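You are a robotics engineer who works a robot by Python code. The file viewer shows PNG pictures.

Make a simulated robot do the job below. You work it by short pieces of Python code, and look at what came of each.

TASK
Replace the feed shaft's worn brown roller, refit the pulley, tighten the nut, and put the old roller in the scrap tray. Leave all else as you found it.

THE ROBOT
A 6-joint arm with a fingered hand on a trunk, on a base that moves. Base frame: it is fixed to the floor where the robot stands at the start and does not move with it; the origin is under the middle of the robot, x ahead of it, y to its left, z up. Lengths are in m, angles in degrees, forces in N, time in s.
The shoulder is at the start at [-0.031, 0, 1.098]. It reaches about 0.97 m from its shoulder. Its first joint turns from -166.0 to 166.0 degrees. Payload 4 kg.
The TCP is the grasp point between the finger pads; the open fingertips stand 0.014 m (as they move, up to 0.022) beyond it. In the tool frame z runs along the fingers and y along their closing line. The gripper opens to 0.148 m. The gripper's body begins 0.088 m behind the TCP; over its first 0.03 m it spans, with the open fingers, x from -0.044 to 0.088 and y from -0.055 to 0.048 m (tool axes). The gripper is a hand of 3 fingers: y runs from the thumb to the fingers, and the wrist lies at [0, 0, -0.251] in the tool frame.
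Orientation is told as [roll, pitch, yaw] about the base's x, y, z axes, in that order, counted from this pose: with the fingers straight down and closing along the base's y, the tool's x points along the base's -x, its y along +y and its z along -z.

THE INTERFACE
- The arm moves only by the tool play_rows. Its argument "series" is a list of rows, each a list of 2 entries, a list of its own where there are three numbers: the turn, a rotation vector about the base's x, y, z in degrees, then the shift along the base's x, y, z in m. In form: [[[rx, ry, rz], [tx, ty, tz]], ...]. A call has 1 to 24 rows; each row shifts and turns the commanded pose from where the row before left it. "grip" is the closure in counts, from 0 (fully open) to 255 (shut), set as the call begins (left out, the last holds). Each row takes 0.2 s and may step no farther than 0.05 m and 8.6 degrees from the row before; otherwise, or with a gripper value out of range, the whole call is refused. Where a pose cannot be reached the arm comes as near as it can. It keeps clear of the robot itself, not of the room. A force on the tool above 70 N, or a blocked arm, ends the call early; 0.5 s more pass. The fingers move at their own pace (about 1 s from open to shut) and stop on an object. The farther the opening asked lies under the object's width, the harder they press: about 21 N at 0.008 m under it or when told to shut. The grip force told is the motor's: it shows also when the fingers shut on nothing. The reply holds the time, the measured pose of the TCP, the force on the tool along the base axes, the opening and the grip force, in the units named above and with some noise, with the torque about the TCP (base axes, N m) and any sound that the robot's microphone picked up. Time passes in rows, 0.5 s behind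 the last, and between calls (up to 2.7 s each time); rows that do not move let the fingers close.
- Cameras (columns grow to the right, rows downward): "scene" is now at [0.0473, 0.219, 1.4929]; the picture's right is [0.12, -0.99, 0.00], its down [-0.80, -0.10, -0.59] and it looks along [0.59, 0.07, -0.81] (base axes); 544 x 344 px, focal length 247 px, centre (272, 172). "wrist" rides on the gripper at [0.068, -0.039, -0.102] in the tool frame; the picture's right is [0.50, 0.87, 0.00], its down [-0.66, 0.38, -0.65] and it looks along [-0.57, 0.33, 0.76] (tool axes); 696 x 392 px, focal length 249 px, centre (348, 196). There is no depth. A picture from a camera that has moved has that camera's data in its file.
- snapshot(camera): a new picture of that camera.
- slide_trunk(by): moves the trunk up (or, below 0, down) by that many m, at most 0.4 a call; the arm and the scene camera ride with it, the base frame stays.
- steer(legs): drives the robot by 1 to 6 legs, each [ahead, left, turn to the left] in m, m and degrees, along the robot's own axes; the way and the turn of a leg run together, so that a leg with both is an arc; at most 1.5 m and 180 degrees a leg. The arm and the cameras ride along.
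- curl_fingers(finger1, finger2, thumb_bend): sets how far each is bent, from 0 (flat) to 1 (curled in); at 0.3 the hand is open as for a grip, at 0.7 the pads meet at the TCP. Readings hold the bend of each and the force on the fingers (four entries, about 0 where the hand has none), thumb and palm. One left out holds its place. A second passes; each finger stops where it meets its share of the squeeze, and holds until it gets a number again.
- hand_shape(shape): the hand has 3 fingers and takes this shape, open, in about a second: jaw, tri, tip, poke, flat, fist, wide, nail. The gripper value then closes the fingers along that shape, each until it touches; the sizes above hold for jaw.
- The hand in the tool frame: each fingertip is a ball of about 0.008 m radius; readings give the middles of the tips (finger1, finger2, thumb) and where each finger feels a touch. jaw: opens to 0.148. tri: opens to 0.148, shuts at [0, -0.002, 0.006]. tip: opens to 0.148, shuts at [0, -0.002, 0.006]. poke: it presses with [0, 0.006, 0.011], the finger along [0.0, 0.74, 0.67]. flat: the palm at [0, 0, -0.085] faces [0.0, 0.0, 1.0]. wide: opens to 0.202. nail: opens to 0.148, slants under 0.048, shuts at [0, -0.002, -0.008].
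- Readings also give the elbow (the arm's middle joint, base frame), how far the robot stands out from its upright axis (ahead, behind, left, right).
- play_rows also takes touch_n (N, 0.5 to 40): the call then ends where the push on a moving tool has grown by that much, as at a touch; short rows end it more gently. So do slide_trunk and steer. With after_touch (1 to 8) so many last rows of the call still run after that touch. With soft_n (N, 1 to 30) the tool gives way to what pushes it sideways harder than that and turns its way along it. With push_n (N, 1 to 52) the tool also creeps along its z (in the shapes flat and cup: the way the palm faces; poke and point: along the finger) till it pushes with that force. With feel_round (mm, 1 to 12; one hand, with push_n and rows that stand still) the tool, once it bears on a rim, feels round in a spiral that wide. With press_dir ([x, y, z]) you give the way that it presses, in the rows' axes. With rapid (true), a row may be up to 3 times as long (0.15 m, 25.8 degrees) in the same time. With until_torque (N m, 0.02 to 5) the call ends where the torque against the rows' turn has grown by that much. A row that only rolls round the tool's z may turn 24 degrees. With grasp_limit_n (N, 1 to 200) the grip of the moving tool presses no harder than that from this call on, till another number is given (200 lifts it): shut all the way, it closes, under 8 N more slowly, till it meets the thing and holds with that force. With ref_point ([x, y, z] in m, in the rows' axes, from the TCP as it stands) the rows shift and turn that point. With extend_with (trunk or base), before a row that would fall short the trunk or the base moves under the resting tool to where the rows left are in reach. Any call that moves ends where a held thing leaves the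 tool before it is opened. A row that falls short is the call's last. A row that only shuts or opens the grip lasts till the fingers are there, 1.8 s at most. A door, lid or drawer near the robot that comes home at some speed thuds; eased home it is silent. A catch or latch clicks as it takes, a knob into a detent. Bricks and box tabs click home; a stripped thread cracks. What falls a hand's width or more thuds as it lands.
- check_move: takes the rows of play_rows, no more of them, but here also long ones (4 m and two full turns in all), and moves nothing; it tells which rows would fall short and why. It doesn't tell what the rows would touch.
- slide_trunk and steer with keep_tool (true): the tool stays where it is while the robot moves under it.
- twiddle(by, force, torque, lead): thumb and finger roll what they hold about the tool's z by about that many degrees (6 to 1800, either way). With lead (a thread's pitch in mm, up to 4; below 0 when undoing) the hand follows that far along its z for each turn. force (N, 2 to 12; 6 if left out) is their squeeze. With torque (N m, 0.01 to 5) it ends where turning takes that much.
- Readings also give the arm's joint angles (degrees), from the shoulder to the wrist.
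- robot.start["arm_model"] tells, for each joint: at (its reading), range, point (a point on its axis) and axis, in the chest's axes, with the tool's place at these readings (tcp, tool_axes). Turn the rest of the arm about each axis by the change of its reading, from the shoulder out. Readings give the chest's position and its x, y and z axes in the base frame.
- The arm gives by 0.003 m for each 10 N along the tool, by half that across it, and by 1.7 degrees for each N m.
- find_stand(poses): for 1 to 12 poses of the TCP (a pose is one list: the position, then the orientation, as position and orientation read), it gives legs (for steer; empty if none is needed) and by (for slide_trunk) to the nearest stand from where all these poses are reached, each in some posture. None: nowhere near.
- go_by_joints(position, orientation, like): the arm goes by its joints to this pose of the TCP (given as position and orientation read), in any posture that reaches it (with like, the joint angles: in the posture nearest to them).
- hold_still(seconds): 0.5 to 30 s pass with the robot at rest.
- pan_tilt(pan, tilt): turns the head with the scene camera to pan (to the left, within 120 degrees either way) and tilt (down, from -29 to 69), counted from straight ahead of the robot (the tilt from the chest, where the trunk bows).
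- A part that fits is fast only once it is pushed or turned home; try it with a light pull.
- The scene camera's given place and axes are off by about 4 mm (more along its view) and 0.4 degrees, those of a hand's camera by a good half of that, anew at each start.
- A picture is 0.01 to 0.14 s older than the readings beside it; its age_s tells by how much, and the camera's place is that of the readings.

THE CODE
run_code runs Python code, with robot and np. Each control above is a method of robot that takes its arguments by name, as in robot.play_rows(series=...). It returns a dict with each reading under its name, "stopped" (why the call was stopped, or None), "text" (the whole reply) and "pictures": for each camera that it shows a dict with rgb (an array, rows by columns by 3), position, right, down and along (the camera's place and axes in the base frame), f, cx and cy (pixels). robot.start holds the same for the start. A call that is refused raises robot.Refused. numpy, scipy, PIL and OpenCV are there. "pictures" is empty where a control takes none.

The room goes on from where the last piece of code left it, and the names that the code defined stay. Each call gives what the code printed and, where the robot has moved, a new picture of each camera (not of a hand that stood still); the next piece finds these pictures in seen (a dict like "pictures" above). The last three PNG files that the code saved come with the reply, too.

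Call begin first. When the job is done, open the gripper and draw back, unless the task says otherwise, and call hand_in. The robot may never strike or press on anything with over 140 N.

Request:
begin()

```text
The code runs in /workdir/runs/start0.
clock: 0.0
position: [0.4095, -0.1037, 1.143]
orientation: [0.0, 0.0, 0.0]
wrist_force: [0.3, 0.0, -0.8]
torque: [-0.04, 0.0, -0.01]
opening: 0.1479
grip_force: 0.1
shape: jaw
bend: [0.3, 0.3, 0.3]
finger forces: [0.0, 0.1, 0.0, 0.0, 0.0, 0.0]
fingertips: [[0.0707, 0.0414, 0.0061], [-0.0704, 0.0411, 0.006], [0.0001, -0.0828, 0.0057]]
joint angles: [15.1, 2.7, 0.0, 95.6, 2.4, 73.2, -105.6]
elbow: [0.0803, -0.012, 1.4551]
trunk travel left (down, up): [-0.25, 0.067]
robot x, y, heading: [0.0005, -0.0006, -0.1]
stands out: [0.492, 0.293, 0.335, 0.26]
chest position: [-0.06, 0.0002, 1.1043]
chest axes: [[0.988, 0.0, -0.1541], [0.0, 1.0, 0.0], [0.1541, 0.0, 0.988]]
head pan, tilt: [6.9, 53.8]
at 0 s; pictures: scene, wrist
```

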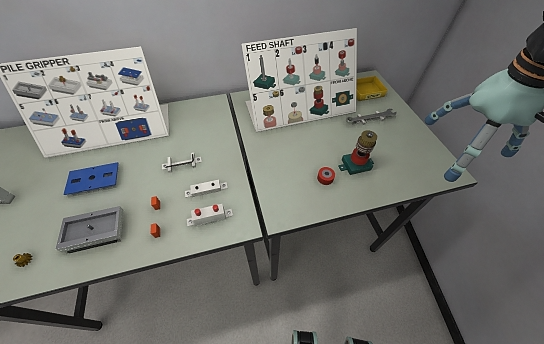

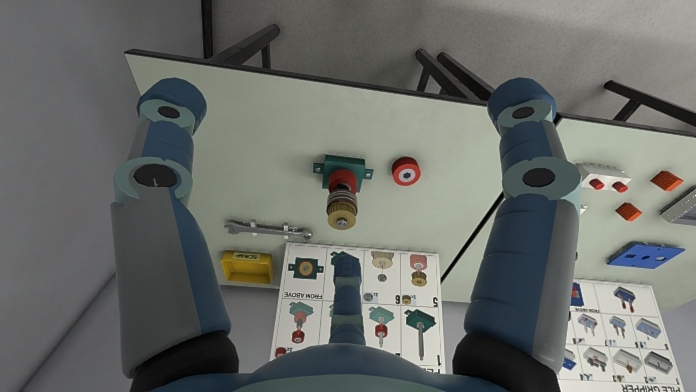

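```python
import numpy as np, cv2
from PIL import Image
print(robot.start.keys())
print(robot.start['arm_model'])
def save(name, rgb, box=None, s=3):
    im = Image.fromarray(np.asarray(rgb).astype(np.uint8))
    if box: im = im.crop(box)
    im = im.resize((int(im.width*s), int(im.height*s)), Image.LANCZOS)
    im.save(name)
P=robot.start['pictures']
for k,v in P.items(): print(k,{a:b for a,b in v.items() if a!='rgb'})
save('a.png',P['scene']['rgb'],(230,20,420,200),6)
save('b.png',P['wrist']['rgb'],(200,130,460,392),4)
```

```text
dict_keys(['stopped', 'text', 'clock', 'position', 'orientation', 'wrist_force', 'torque', 'opening', 'grip_force', 'shape', 'bend', 'finger forces', 'fingertips', 'joint angles', 'elbow', 'trunk travel left (down, up)', 'robot x, y, heading', 'stands out', 'chest position', 'chest axes', 'head pan, tilt', 'pictures', 'arm_model'])
{'at': [15.09, 2.68, 0.0, 95.6, 2.4, 73.17, -105.62], 'range': [[-164.0, 164.0], [-84.0, 118.0], [0.0, 0.0], [2.0, 147.0], [-164.0, 164.0], [-115.0, 115.0], [-172.0, 172.0]], 'point': [[0.03, 0.0, -0.1675], [0.03, 0.0, 0.0], [0.0351, -0.0014, 0.1122], [0.0835, -0.0144, 0.3722], [0.1945, -0.0444, 0.3939], [0.419, -0.1049, 0.3601], [0.4298, -0.1049, 0.2909]], 'axis': [[0.0, 0.0, -1.0], [0.2604, 0.9655, 0.0], [0.0, 0.0, 0.0], [0.2604, 0.9655, 0.0], [0.9554, -0.2577, -0.1439], [0.266, 0.9631, 0.0415], [0.1542, -0.0001, -0.988]], 'slides': [False, False, False, False, False, False, False], 'tcp': [0.4577, -0.1049, 0.1124], 'tool_axes': [[-0.988, 0.0, -0.1542], [0.0, 1.0, -0.0001], [0.1542, -0.0001, -0.988]]}
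scene {'position': array([0.0473, 0.219 , 1.4929]), 'right': array([ 0.1203, -0.9927,  0.    ]), 'down': array([-0.801 , -0.0971, -0.5907]), 'along': array([ 0.5864,  0.0711, -0.8069]), 'f': 246.9, 'cx': 272.0, 'cy': 172.0, 'age_s': 0.049}
wrist {'position': array([ 0.3419, -0.1429,  1.2465]), 'right': array([-4.990e-01,  8.666e-01,  5.000e-04]), 'down': array([0.6559, 0.3773, 0.6539]), 'along': array([ 0.5664,  0.3266, -0.7566]), 'f': 249.1, 'cx': 348.0, 'cy': 196.0, 'age_s': 0.041}
at 0 s; pictures: a.png, b.png
```

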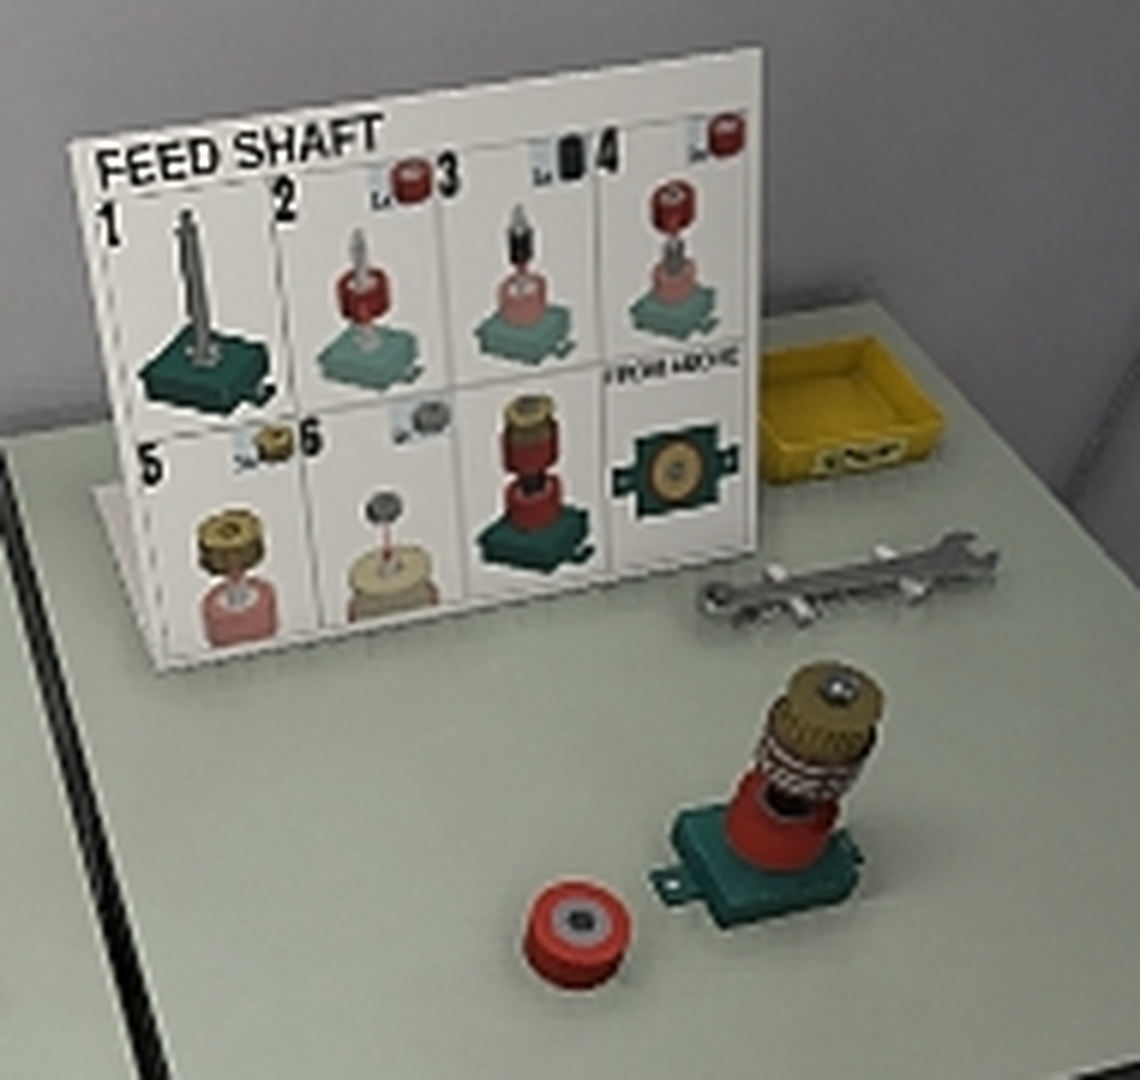

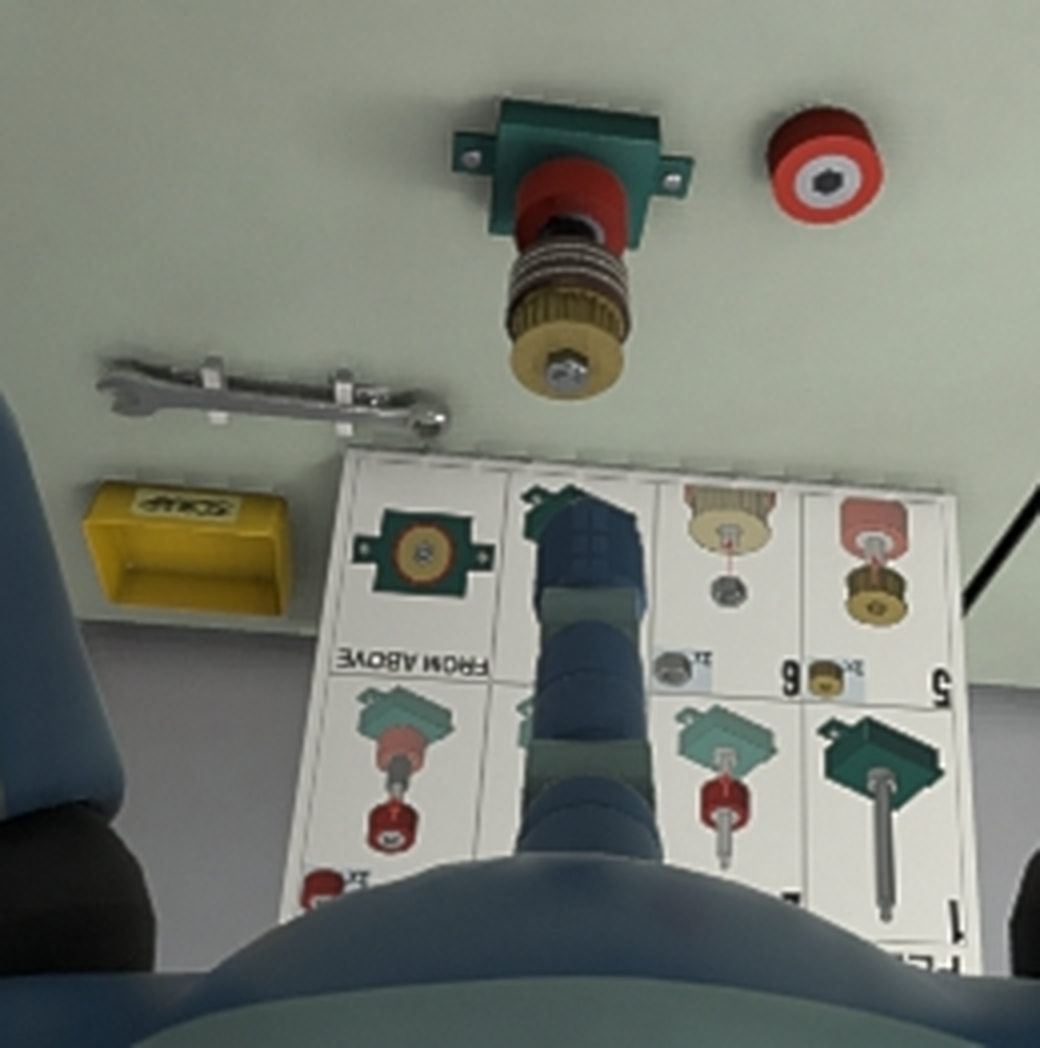

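```python
from scipy.spatial.transform import Rotation as Rot
def ray(c,u,v):
    d=np.array(c['along'])+np.array(c['right'])*(u-c['cx'])/c['f']+np.array(c['down'])*(v-c['cy'])/c['f']
    return np.array(c['position']),d/np.linalg.norm(d)
def tri(obs):
    A=np.zeros((3,3));b=np.zeros(3)
    for c,u,v in obs:
        o,d=ray(c,u,v);M=np.eye(3)-np.outer(d,d);A+=M;b+=M@o
    p=np.linalg.solve(A,b)
    res=[np.linalg.norm((np.eye(3)-np.outer(ray(c,u,v)[1],ray(c,u,v)[1]))@(p-c['position'])) for c,u,v in obs]
    return p.round(4),np.round(res,4)
def onz(c,u,v,z):
    o,d=ray(c,u,v);return o+d*(z-o[2])/d[2]
def proj(c,p):
    q=np.array(p)-c['position'];z=q@c['along']
    return np.array([c['cx']+c['f']*(q@c['right'])/z,c['cy']+c['f']*(q@c['down'])/z])
S0=P['scene'];W0=P['wrist']
def sp(x,y):return (S0,230+x/6,20+y/6)
def wp(x,y):return (W0,200+x/4,130+y/4)
print('nut',tri([sp(838,688),wp(566,372)]))
print('roller',tri([sp(580,920),wp(828,182)]))
print('screwL',tri([sp(673,884),wp(673,180)]))
print('ring',tri([sp(716,597),wp(430,420)]))
print('jaw',tri([sp(975,555),wp(118,392)]))
print('card corner',tri([sp(160,668),wp(955,495)]), tri([sp(757,550),wp(347,449)]))
print('tray',tri([sp(943,417),wp(85,520)]))
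print('table corner',tri([(S0,477,183),(W0,125,51)]))
```

```text
nut (array([ 0.6006, -0.005 ,  0.9703]), array([0.0024, 0.0024]))
roller (array([0.5327, 0.1009, 0.8501]), array([0.002, 0.002]))
screwL (array([0.5819, 0.0443, 0.8276]), array([0.0025, 0.0025]))
ring (array([0.8079, 0.0091, 0.8403]), array([0.0002, 0.0002]))
jaw (array([ 0.8738, -0.1651,  0.8406]), array([0.0023, 0.0023]))
card corner (array([0.7099, 0.3576, 0.8316]), array([0.0001, 0.0001])) (array([ 0.8679, -0.0237,  0.8334]), array([0.0008, 0.0008]))
tray (array([ 0.9927, -0.1544,  0.8594]), array([0.0004, 0.0004]))
table corner (array([ 0.5818, -0.4001,  0.8108]), array([0.0021, 0.0021]))
at 0 s; pictures: none, as the robot has not moved
```

```python
R0=np.diag([-1.,1,-1])
def Rof(o): return Rot.from_euler('xyz',o,degrees=True).as_matrix()@R0
def oof(R): return Rot.from_matrix(R@R0.T).as_euler('xyz',degrees=True)
last=robot.start
def show(r,keys=('clock','stopped','position','orientation','wrist_force','torque','opening','grip_force')):
    print(' | '.join(f"{k}: {r.get(k)}" for k in keys))
def upd(r):
    global last
    if 'position' in r: last=r
    return r
def pos(): return np.array(last['position'],float)
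def Rn(): return Rof(last['orientation'])
def mkrows(dp,rv,step=0.04,astep=8):
    dp=np.array(dp,float);rv=np.array(rv,float)
    n=int(max(1,np.ceil(np.linalg.norm(dp)/step),np.ceil(np.linalg.norm(rv)/astep)))
    return [[(rv/n).tolist(),(dp/n).tolist()] for _ in range(n)]
def play(rows,quiet=False,**kw):
    r=None
    for i in range(0,len(rows),24):
        r=upd(robot.play_rows(series=rows[i:i+24],**kw))
        if r['stopped']: break
    if not quiet: show(r)
    return r
def rel(dp,rv=(0,0,0),step=0.04,astep=8,**kw):
    return play(mkrows(dp,rv,step,astep),**kw)
def goto(p,o=None,step=0.04,astep=8,**kw):
    rv=np.zeros(3) if o is None else Rot.from_matrix(Rof(o)@Rn().T).as_rotvec(degrees=True)
    return rel(np.array(p)-pos(),rv,step,astep,**kw)
def chk(p,o=None):
    rv=np.zeros(3) if o is None else Rot.from_matrix(Rof(o)@Rn().T).as_rotvec(degrees=True)
    r=robot.check_move(series=mkrows(np.array(p)-pos(),rv,0.06,15)[:24]);print(r['text'])
def snap(c='wrist'):
    r=robot.snapshot(camera=c);return r['pictures'][c]
for uv in [(268,236),(477,183),(0,300),(375,71),(230,93)]: print(uv,onz(S0,*uv,0.82).round(3))
r=goto([0.53,-0.05,1.06],[0,0,0])
print(r['text'])
```

```text
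(268, 236) [0.311 0.262 0.82 ]
(477, 183) [ 0.573 -0.393  0.82 ]
(0, 300) [0.071 0.893 0.82 ]
(375, 71) [ 1.195 -0.142  0.82 ]
(230, 93) [0.943 0.514 0.82 ]
clock: 1.3 | stopped: None | position: [0.5291, -0.0517, 1.0618] | orientation: [-0.1, 0.2, -0.1] | wrist_force: [-0.1, 0.2, -0.5] | torque: [0.0, -0.02, -0.02] | opening: 0.1479 | grip_force: 0.1
clock: 1.3
position: [0.5291, -0.0517, 1.0618]
orientation: [-0.1, 0.2, -0.1]
wrist_force: [-0.1, 0.2, -0.5]
torque: [0.0, -0.02, -0.02]
opening: 0.1479
grip_force: 0.1
shape: jaw
bend: [0.3, 0.3, 0.3]
finger forces: [0.0, 0.0, 0.0, 0.0, 0.1, 0.0]
fingertips: [[0.0707, 0.0414, 0.0061], [-0.0704, 0.0411, 0.006], [0.0001, -0.0828, 0.0057]]
joint angles: [5.6, 22.4, 0.0, 79.4, 0.8, 69.5, -95.8]
elbow: [0.1956, -0.0181, 1.3971]
joints allow a turn about the tool's z of: [260.0, -70.0]
trunk travel left (down, up): [-0.25, 0.067]
robot x, y, heading: [0.0005, -0.0006, -0.1]
stands out: [0.612, 0.293, 0.335, 0.26]
chest position: [-0.0602, 0.0002, 1.1043]
chest axes: [[0.9881, 0.0, -0.154], [0.0, 1.0, 0.0], [0.154, 0.0, 0.9881]]
head pan, tilt: [6.9, 53.8]
at 1 s; pictures: scene, wrist
```

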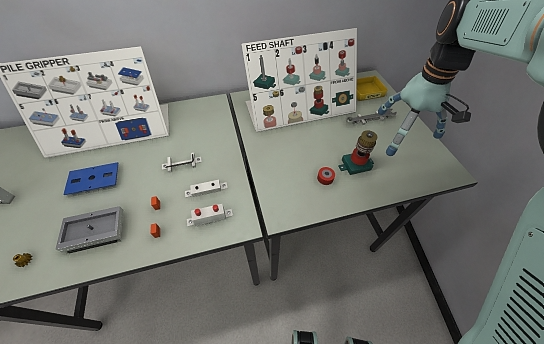

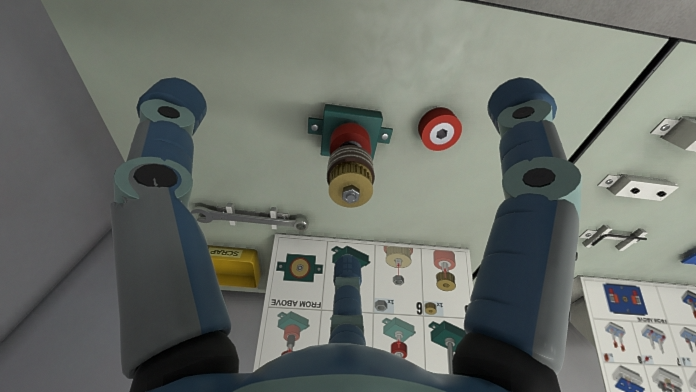

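```python
W1=seen['wrist']
goto([0.60,-0.005,1.02],[0,0,0])
W2=snap()
save('a.png',W2['rgb'],(248,60,448,260),5)
save('b.png',W1['rgb'],(180,90,480,300),4)
```

```text
clock: 2.5 | stopped: None | position: [0.5988, -0.0038, 1.0197] | orientation: [0.0, 0.1, -0.1] | wrist_force: [-0.4, 0.0, 1.0] | torque: [0.01, 0.0, -0.02] | opening: 0.1479 | grip_force: 0.0
at 2 s; pictures: scene, wrist, a.png, b.png
```

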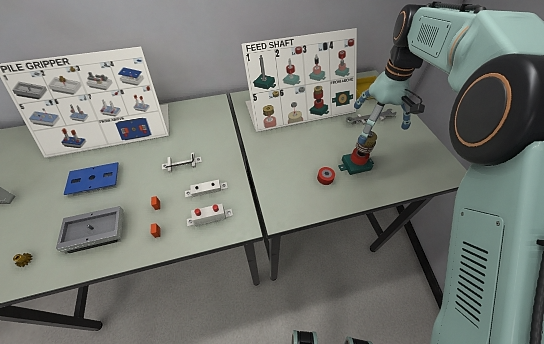

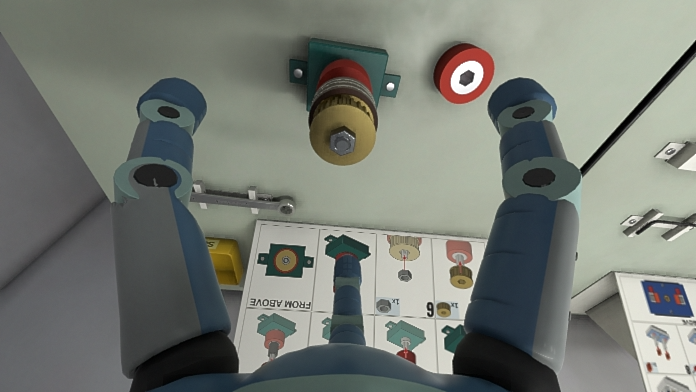

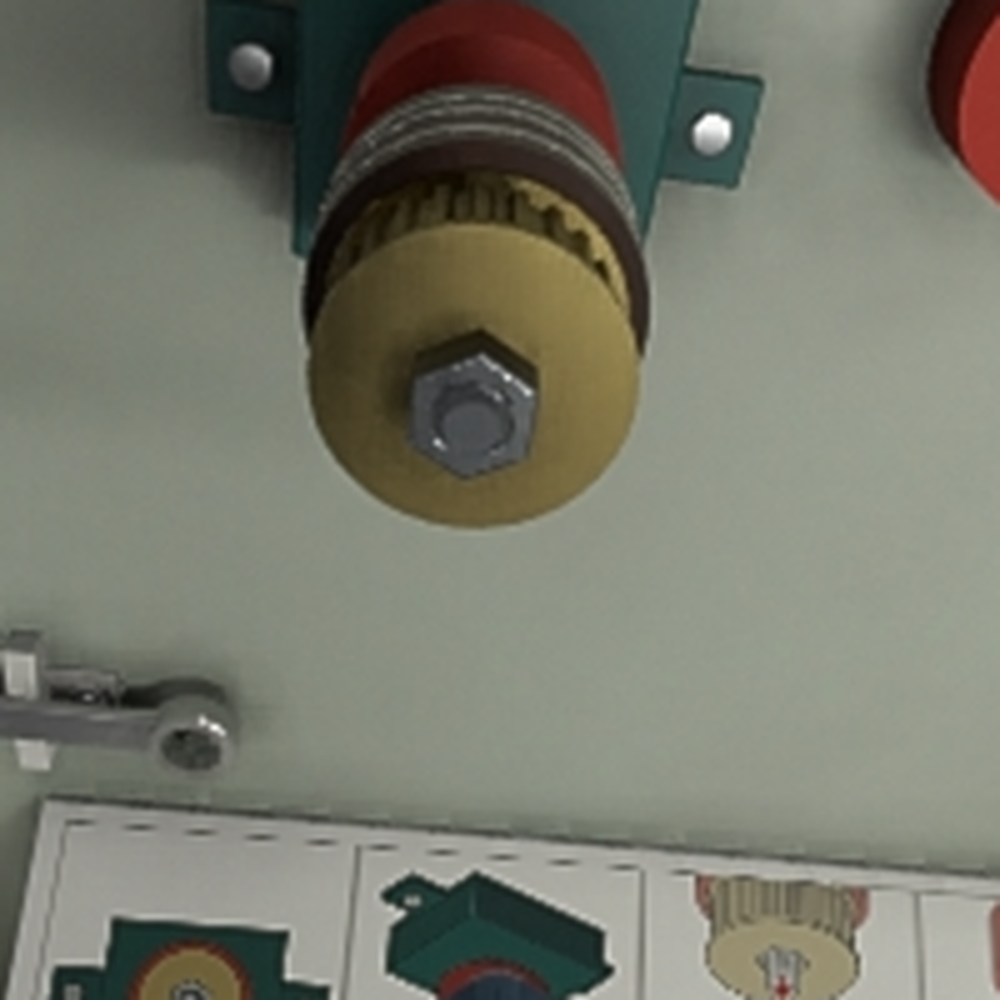

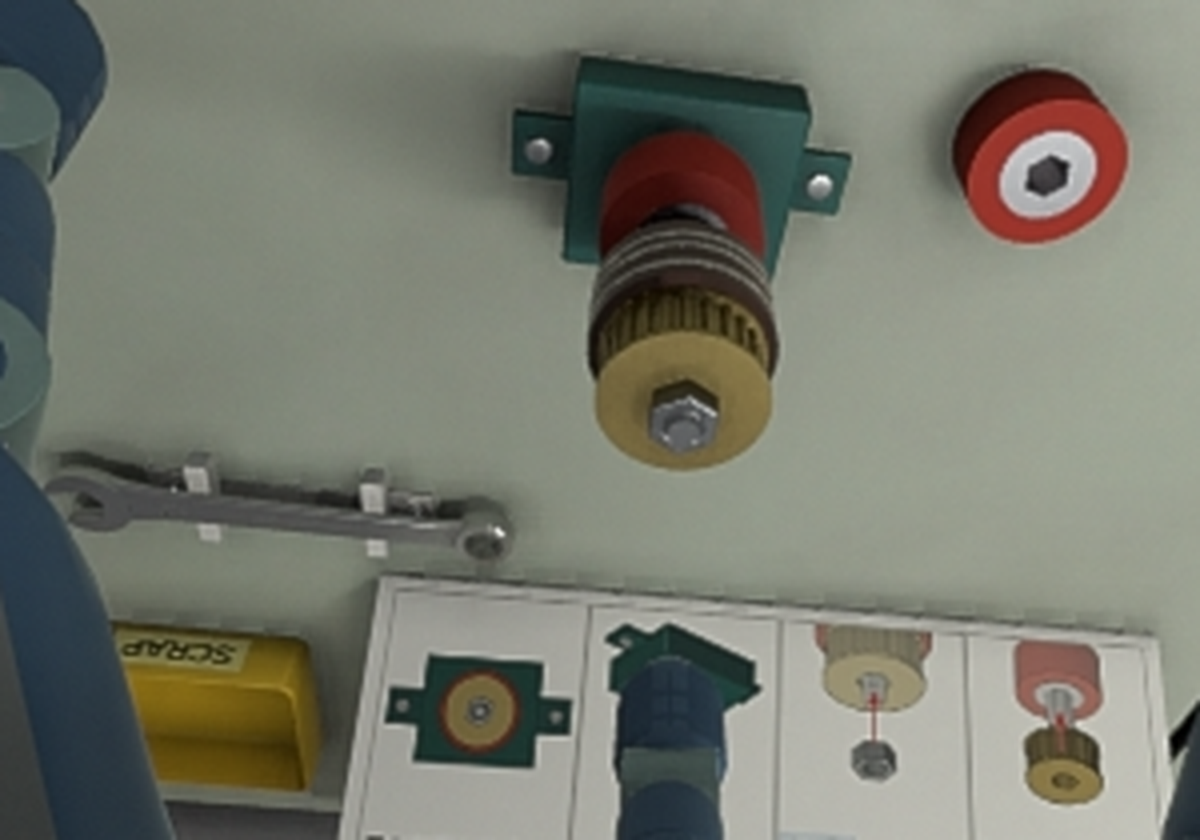

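```python
views={}
def snapv(name):
    r=robot.snapshot(camera='wrist');c=r['pictures']['wrist']
    views[name]=c;return c
goto([0.60,-0.005,1.0],[0,0,0]); snapv('y0')
for y in (-60,-120,-180,-240):
    rel([0,0,0],[0,0,-60],astep=15); snapv(f'y{y}')
ims=[cv2.resize(np.array(views[k]['rgb'])[40:200,268:428],None,fx=4,fy=4,interpolation=cv2.INTER_CUBIC) for k in views]
ims.append(ims[0]*0)
Image.fromarray(np.vstack([np.hstack(ims[:3]),np.hstack(ims[3:])])).save('a.png')
print(robot.snapshot(camera='wrist').keys())
```

```text
clock: 3.2 | stopped: None | position: [0.6009, -0.0049, 0.9999] | orientation: [0.2, -0.4, 0.0] | wrist_force: [-0.5, -0.9, 0.0] | torque: [0.02, -0.02, -0.03] | opening: 0.1479 | grip_force: 0.2
clock: 4.4 | stopped: None | position: [0.6009, -0.0053, 0.9999] | orientation: [0.1, -0.5, -60.1] | wrist_force: [0.1, 0.9, -0.1] | torque: [-0.02, 0.03, -0.01] | opening: 0.1479 | grip_force: 0.0
clock: 5.6 | stopped: None | position: [0.6013, -0.0052, 0.9998] | orientation: [0.0, -0.6, -120.1] | wrist_force: [0.0, 0.1, 0.1] | torque: [0.02, 0.0, -0.02] | opening: 0.1479 | grip_force: 0.0
clock: 6.8 | stopped: None | position: [0.6012, -0.0058, 0.9999] | orientation: [0.2, -0.4, -180.0] | wrist_force: [-0.5, 0.0, 0.5] | torque: [0.0, 0.01, 0.04] | opening: 0.1479 | grip_force: 0.1
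clock: 7.9 | stopped: None | position: [0.6012, -0.0056, 0.9994] | orientation: [0.1, -0.5, 120.3] | wrist_force: [-0.3, -0.3, -0.5] | torque: [-0.01, 0.01, 0.03] | opening: 0.1479 | grip_force: 0.1
dict_keys(['stopped', 'text', 'taken', 'pictures'])
at 8 s; pictures: scene, wrist, a.png
```

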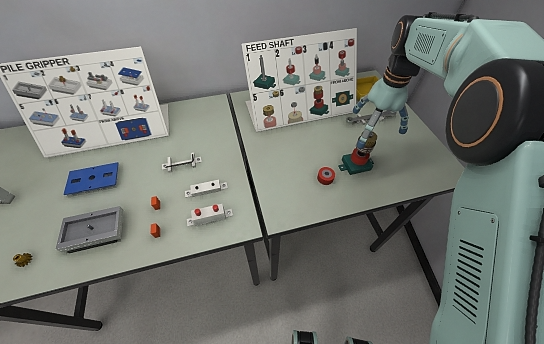

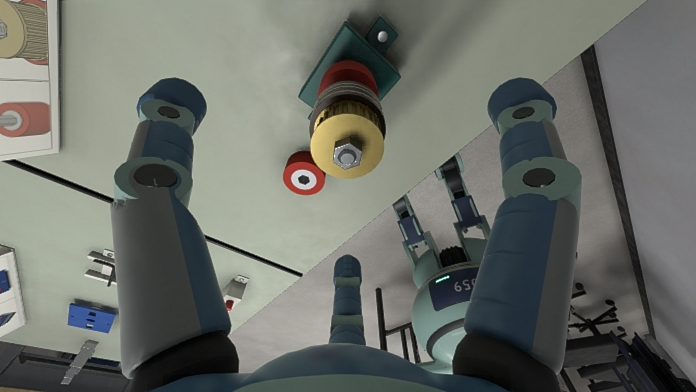

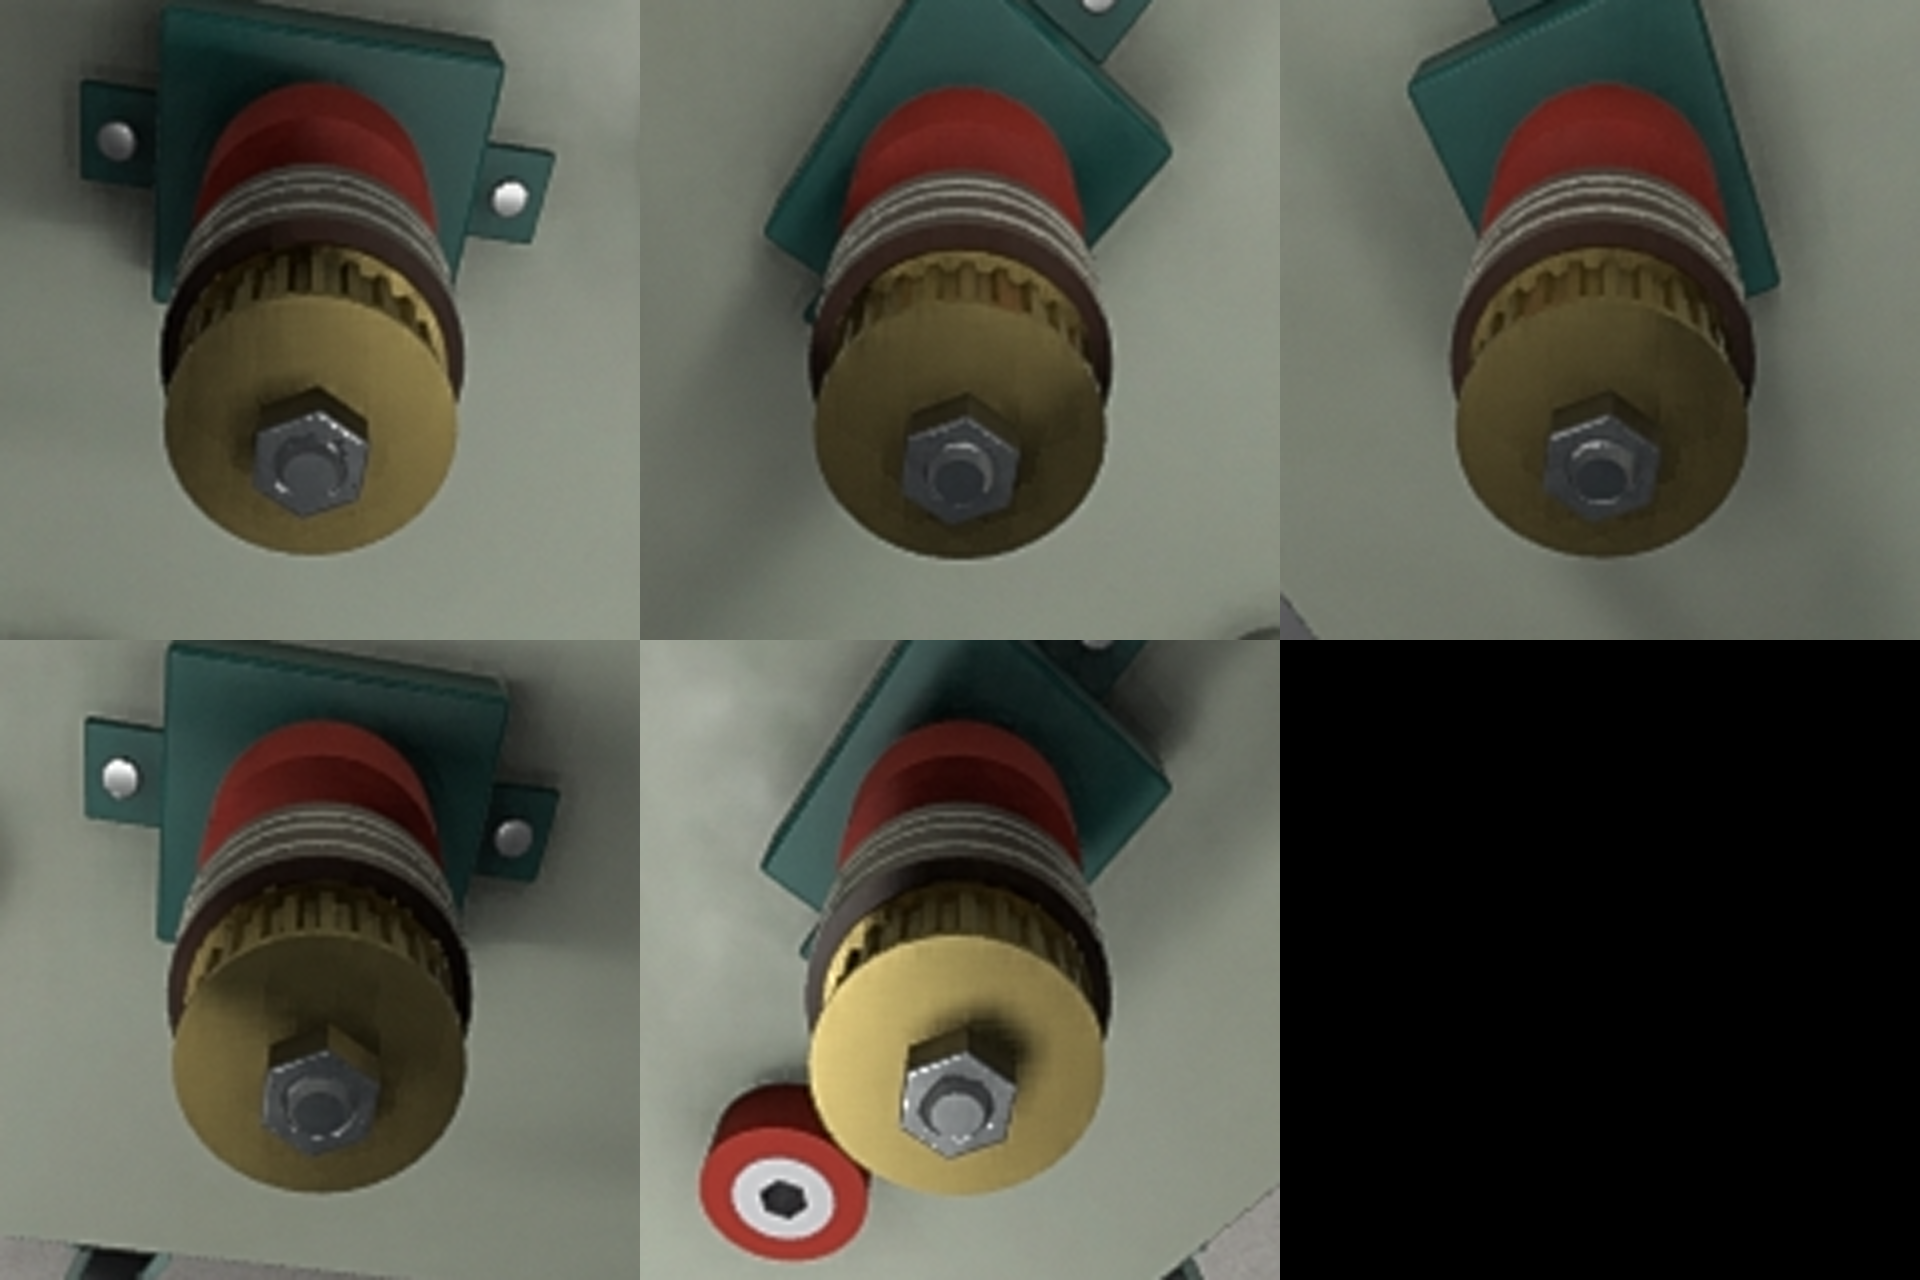

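```python
obs=[(views[k],268+x/4,40+y/4) for k,(x,y) in zip(views,[(308,476),(319,482),(321,479),(320,472),(317,474)])]
print(tri(obs))
print(tri(obs+[(W2,248+473/5,60+425/5),(W1,180+683/4,90+432/4)]))
rel([0,0,0.08]); rel([0,0,0],[0,0,240],astep=20)
# card top corner
A=np.array([0.8679,-0.0237,0.8334]);B=np.array([0.7099,0.3576,0.8316]);e=(B-A)/np.linalg.norm(B-A)
o,d=ray(S0,357,28);t=((A-o)@e)/(d@e);print('card top R',o+t*d)
for ps in ([[0.6,0,0.92,0,0,0],[0.84,-0.08,0.84,0,0,-20]],[[0.6,0,0.92,0,0,0],[0.6,0,1.05,0,0,0],[0.84,-0.08,0.84,0,0,-20],[0.99,-0.09,0.87,0,0,0]]):
    r=robot.find_stand(poses=ps);print(r['text'])
r=robot.pan_tilt(pan=-15,tilt=69)
save('a.png',snap('scene')['rgb'],None,2.5)
```

```text
(array([ 0.6011, -0.0054,  0.9792]), array([0.0007, 0.0003, 0.0006, 0.0002, 0.0009]))
(array([ 0.601 , -0.0054,  0.9791]), array([0.0007, 0.0003, 0.0005, 0.0001, 0.0009, 0.0002, 0.0002]))
clock: 8.7 | stopped: None | position: [0.601, -0.0056, 1.0793] | orientation: [0.0, -0.5, 120.3] | wrist_force: [-0.2, -0.2, 0.5] | torque: [-0.01, -0.04, 0.0] | opening: 0.1479 | grip_force: 0.1
clock: 11.5 | stopped: None | position: [0.6037, -0.0059, 1.0777] | orientation: [0.3, -0.5, 0.3] | wrist_force: [0.0, -0.1, -0.3] | torque: [0.0, 0.05, 0.02] | opening: 0.1479 | grip_force: 0.1
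card top R [1.00087865 0.03261502 1.09022735]
legs: [[0.3, -0.075, 0.0]]
by: 0.0
legs: [[0.375, -0.15, 0.0]]
by: 0.0
at 13 s; pictures: scene, wrist, a.png
```

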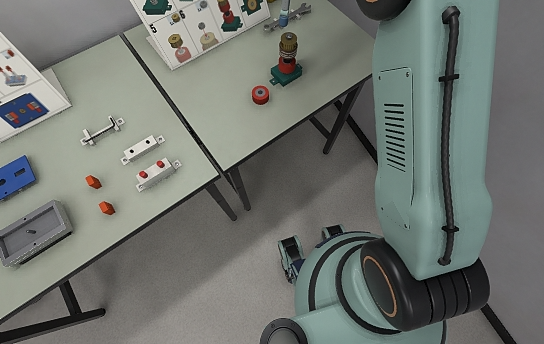

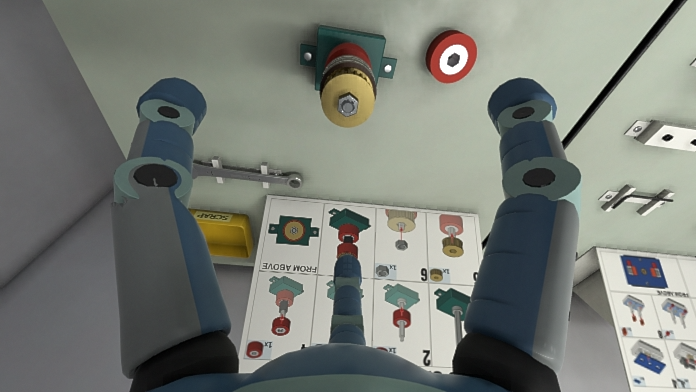

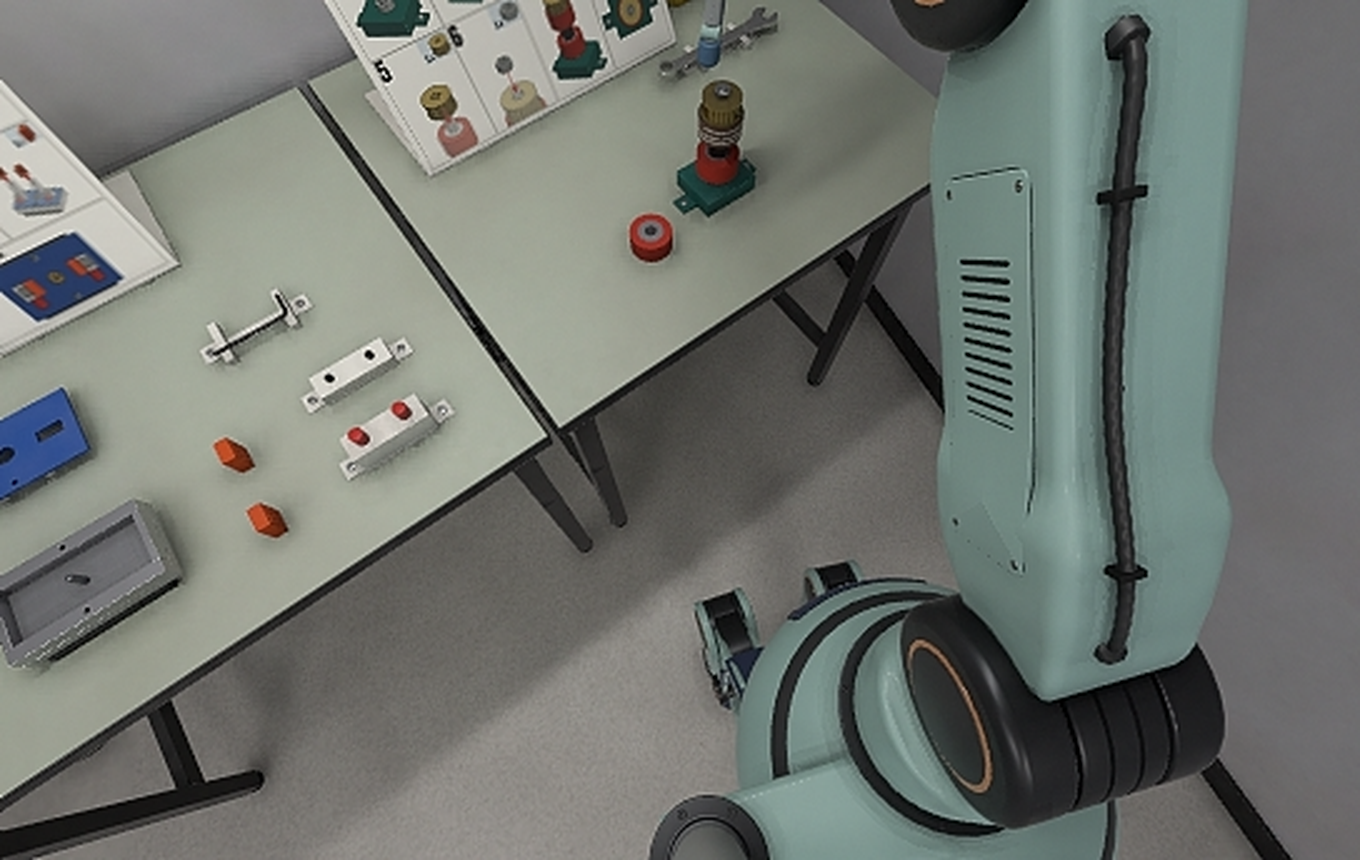

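```python
S1=seen['scene']
U=np.array([0.928,0.371,0]);V=np.array([-0.371,0.928,0])
def uv(p): return np.round([p@U,p@V,p[2]],3)
for n,(x,y) in dict(legA=(587,548),legB=(620,524),legR=(815,383),wall1=(850,275),wall2=(940,410),wall3=(1260,855)).items():
    print(n,uv(onz(S1,x/2.5,y/2.5,0)))
print('knee',tri([(S1,722/2.5,597/2.5),(S0,305,333)]),tri([(S1,722/2.5,597/2.5),(views['y-240'],402,200)]))
print('kneeR',tri([(S1,830/2.5,567/2.5),(views['y-240'],450,160)]))
print('body',tri([(S1,830/2.5,600/2.5),(views['y-240'],455,270)]))
robot.pan_tilt(pan=-70,tilt=60)
save('a.png',snap('scene')['rgb'],None,2)
robot.pan_tilt(pan=60,tilt=69)
save('b.png',snap('scene')['rgb'],None,2)
robot.pan_tilt(pan=-10,tilt=55)
```

```text
legA [0.45  0.185 0.   ]
legB [0.45  0.089 0.   ]
legR [ 0.451 -0.539  0.   ]
wall1 [ 0.647 -0.844  0.   ]
wall2 [ 0.198 -0.748  0.   ]
wall3 [-0.883 -0.559  0.   ]
knee (array([0.1328, 0.0859, 0.2508]), array([0.0035, 0.0035])) (array([0.1093, 0.09  , 0.4946]), array([0.0159, 0.0159]))
kneeR (array([ 0.119 , -0.1024,  0.4124]), array([0.0085, 0.0085]))
body (array([0.0548, 0.0034, 0.7503]), array([0.0075, 0.0075]))
at 19 s; pictures: scene, wrist, a.png, b.png
```

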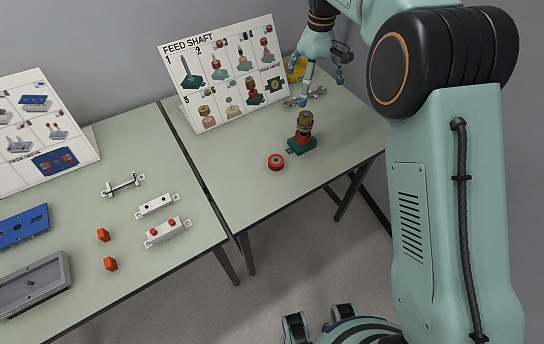

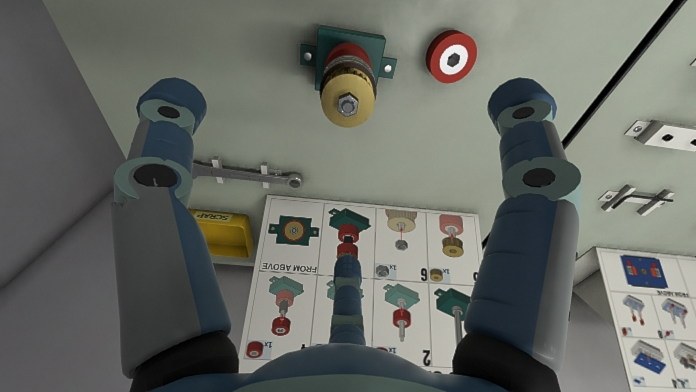

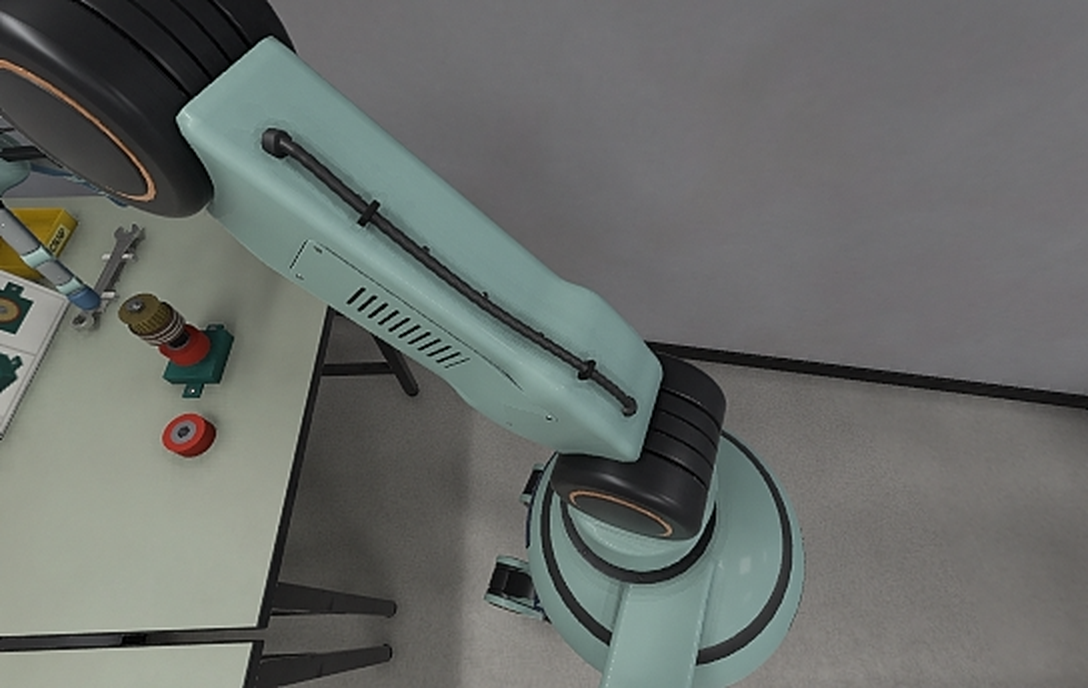

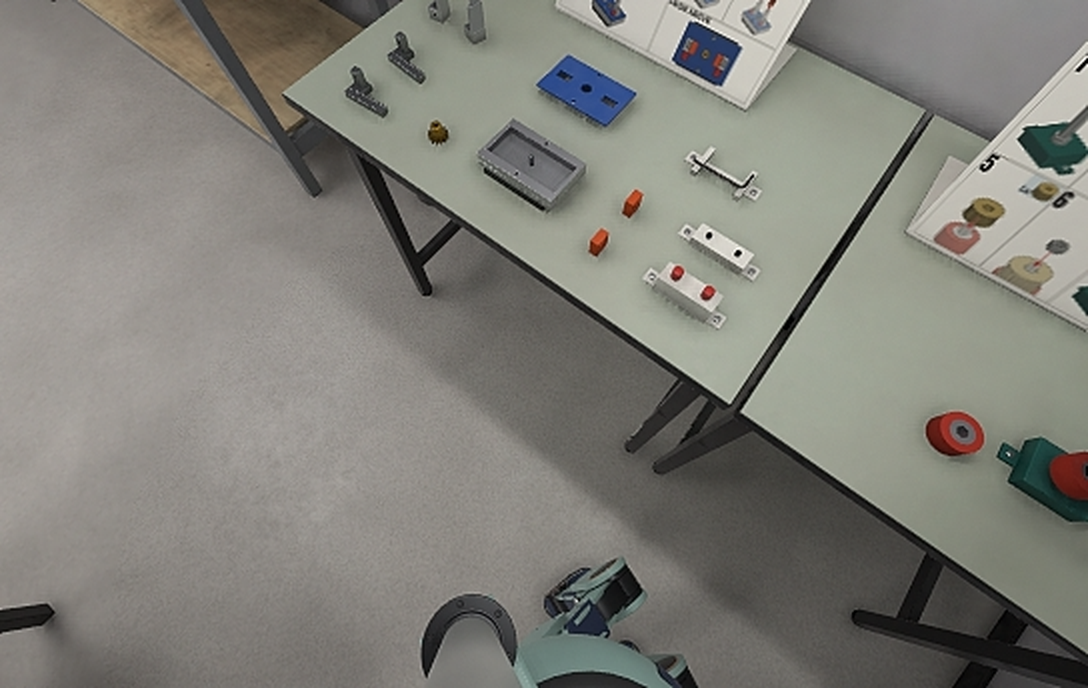

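```python
goto([0.38,0.0,1.12],[0,0,0])
r=upd(robot.steer(legs=[[0,0,21.8],[0.0,-0.24,0],[0.20,0,0]],touch_n=15));print(r['text'])
```

```text
clock: 20.4 | stopped: None | position: [0.3772, -0.0007, 1.121] | orientation: [-0.2, -0.1, -0.1] | wrist_force: [-0.2, 0.7, 0.0] | torque: [0.03, 0.0, 0.01] | opening: 0.1479 | grip_force: 0.1
clock: 33.0
position: [0.625, -0.0088, 1.121]
orientation: [-0.1, 0.3, 21.7]
wrist_force: [0.3, -0.2, -0.3]
torque: [-0.01, 0.01, 0.0]
opening: 0.1479
grip_force: 0.1
shape: jaw
bend: [0.3, 0.3, 0.3]
finger forces: [0.0, 0.0, 0.0, 0.1, 0.0, 0.0]
fingertips: [[0.0707, 0.0414, 0.0061], [-0.0704, 0.0411, 0.006], [0.0001, -0.0828, 0.0057]]
joint angles: [0.0, -3.1, 0.0, 106.3, -0.1, 68.2, -89.9]
elbow: [0.3168, -0.1298, 1.4657]
trunk travel left (down, up): [-0.25, 0.067]
robot x, y, heading: [0.2742, -0.1434, 21.7]
stands out: [0.461, 0.292, 0.345, 0.26]
chest position: [0.2172, -0.1704, 1.103]
chest axes: [[0.9178, 0.3658, -0.1545], [-0.3702, 0.929, 0.0], [0.1435, 0.0572, 0.988]]
head pan, tilt: [-9.9, 55.1]
at 33 s; pictures: scene, wrist
```

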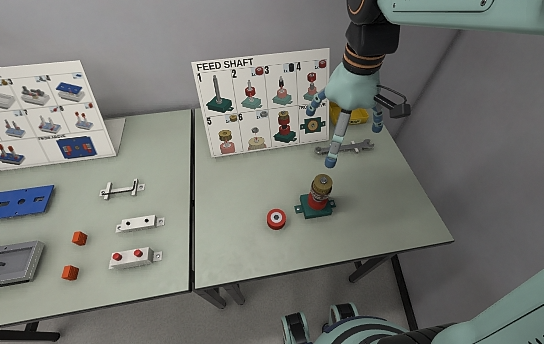

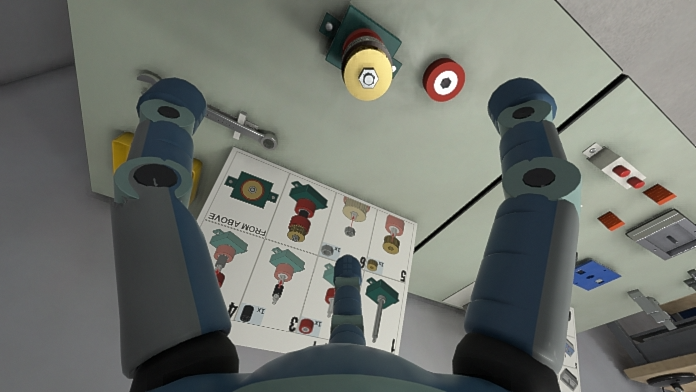

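```python
STUD=np.array([0.601,-0.0054,0.9791])
print(proj(seen['wrist'],STUD))
save('b.png',seen['wrist']['rgb'],(190,120,420,360),5)
goto([0.78,-0.10,1.05],[0,0,0])
snapv('sp0')
goto([0.79,-0.115,0.93],[0,0,-8])
snapv('sp1')
save('a.png',views['sp1']['rgb'],(160,100,540,280),5)
```

```text
[370.66721837  76.90788796]
clock: 34.5 | stopped: None | position: [0.7798, -0.0994, 1.0505] | orientation: [0.0, 0.4, -0.1] | wrist_force: [0.2, -0.4, -0.9] | torque: [-0.03, -0.01, 0.0] | opening: 0.1479 | grip_force: 0.1
clock: 35.8 | stopped: None | position: [0.7884, -0.1168, 0.9303] | orientation: [-0.1, -0.4, -8.0] | wrist_force: [0.0, -0.9, 0.6] | torque: [-0.03, 0.0, 0.02] | opening: 0.1479 | grip_force: 0.0
at 36 s; pictures: scene, wrist, b.png, a.png
```

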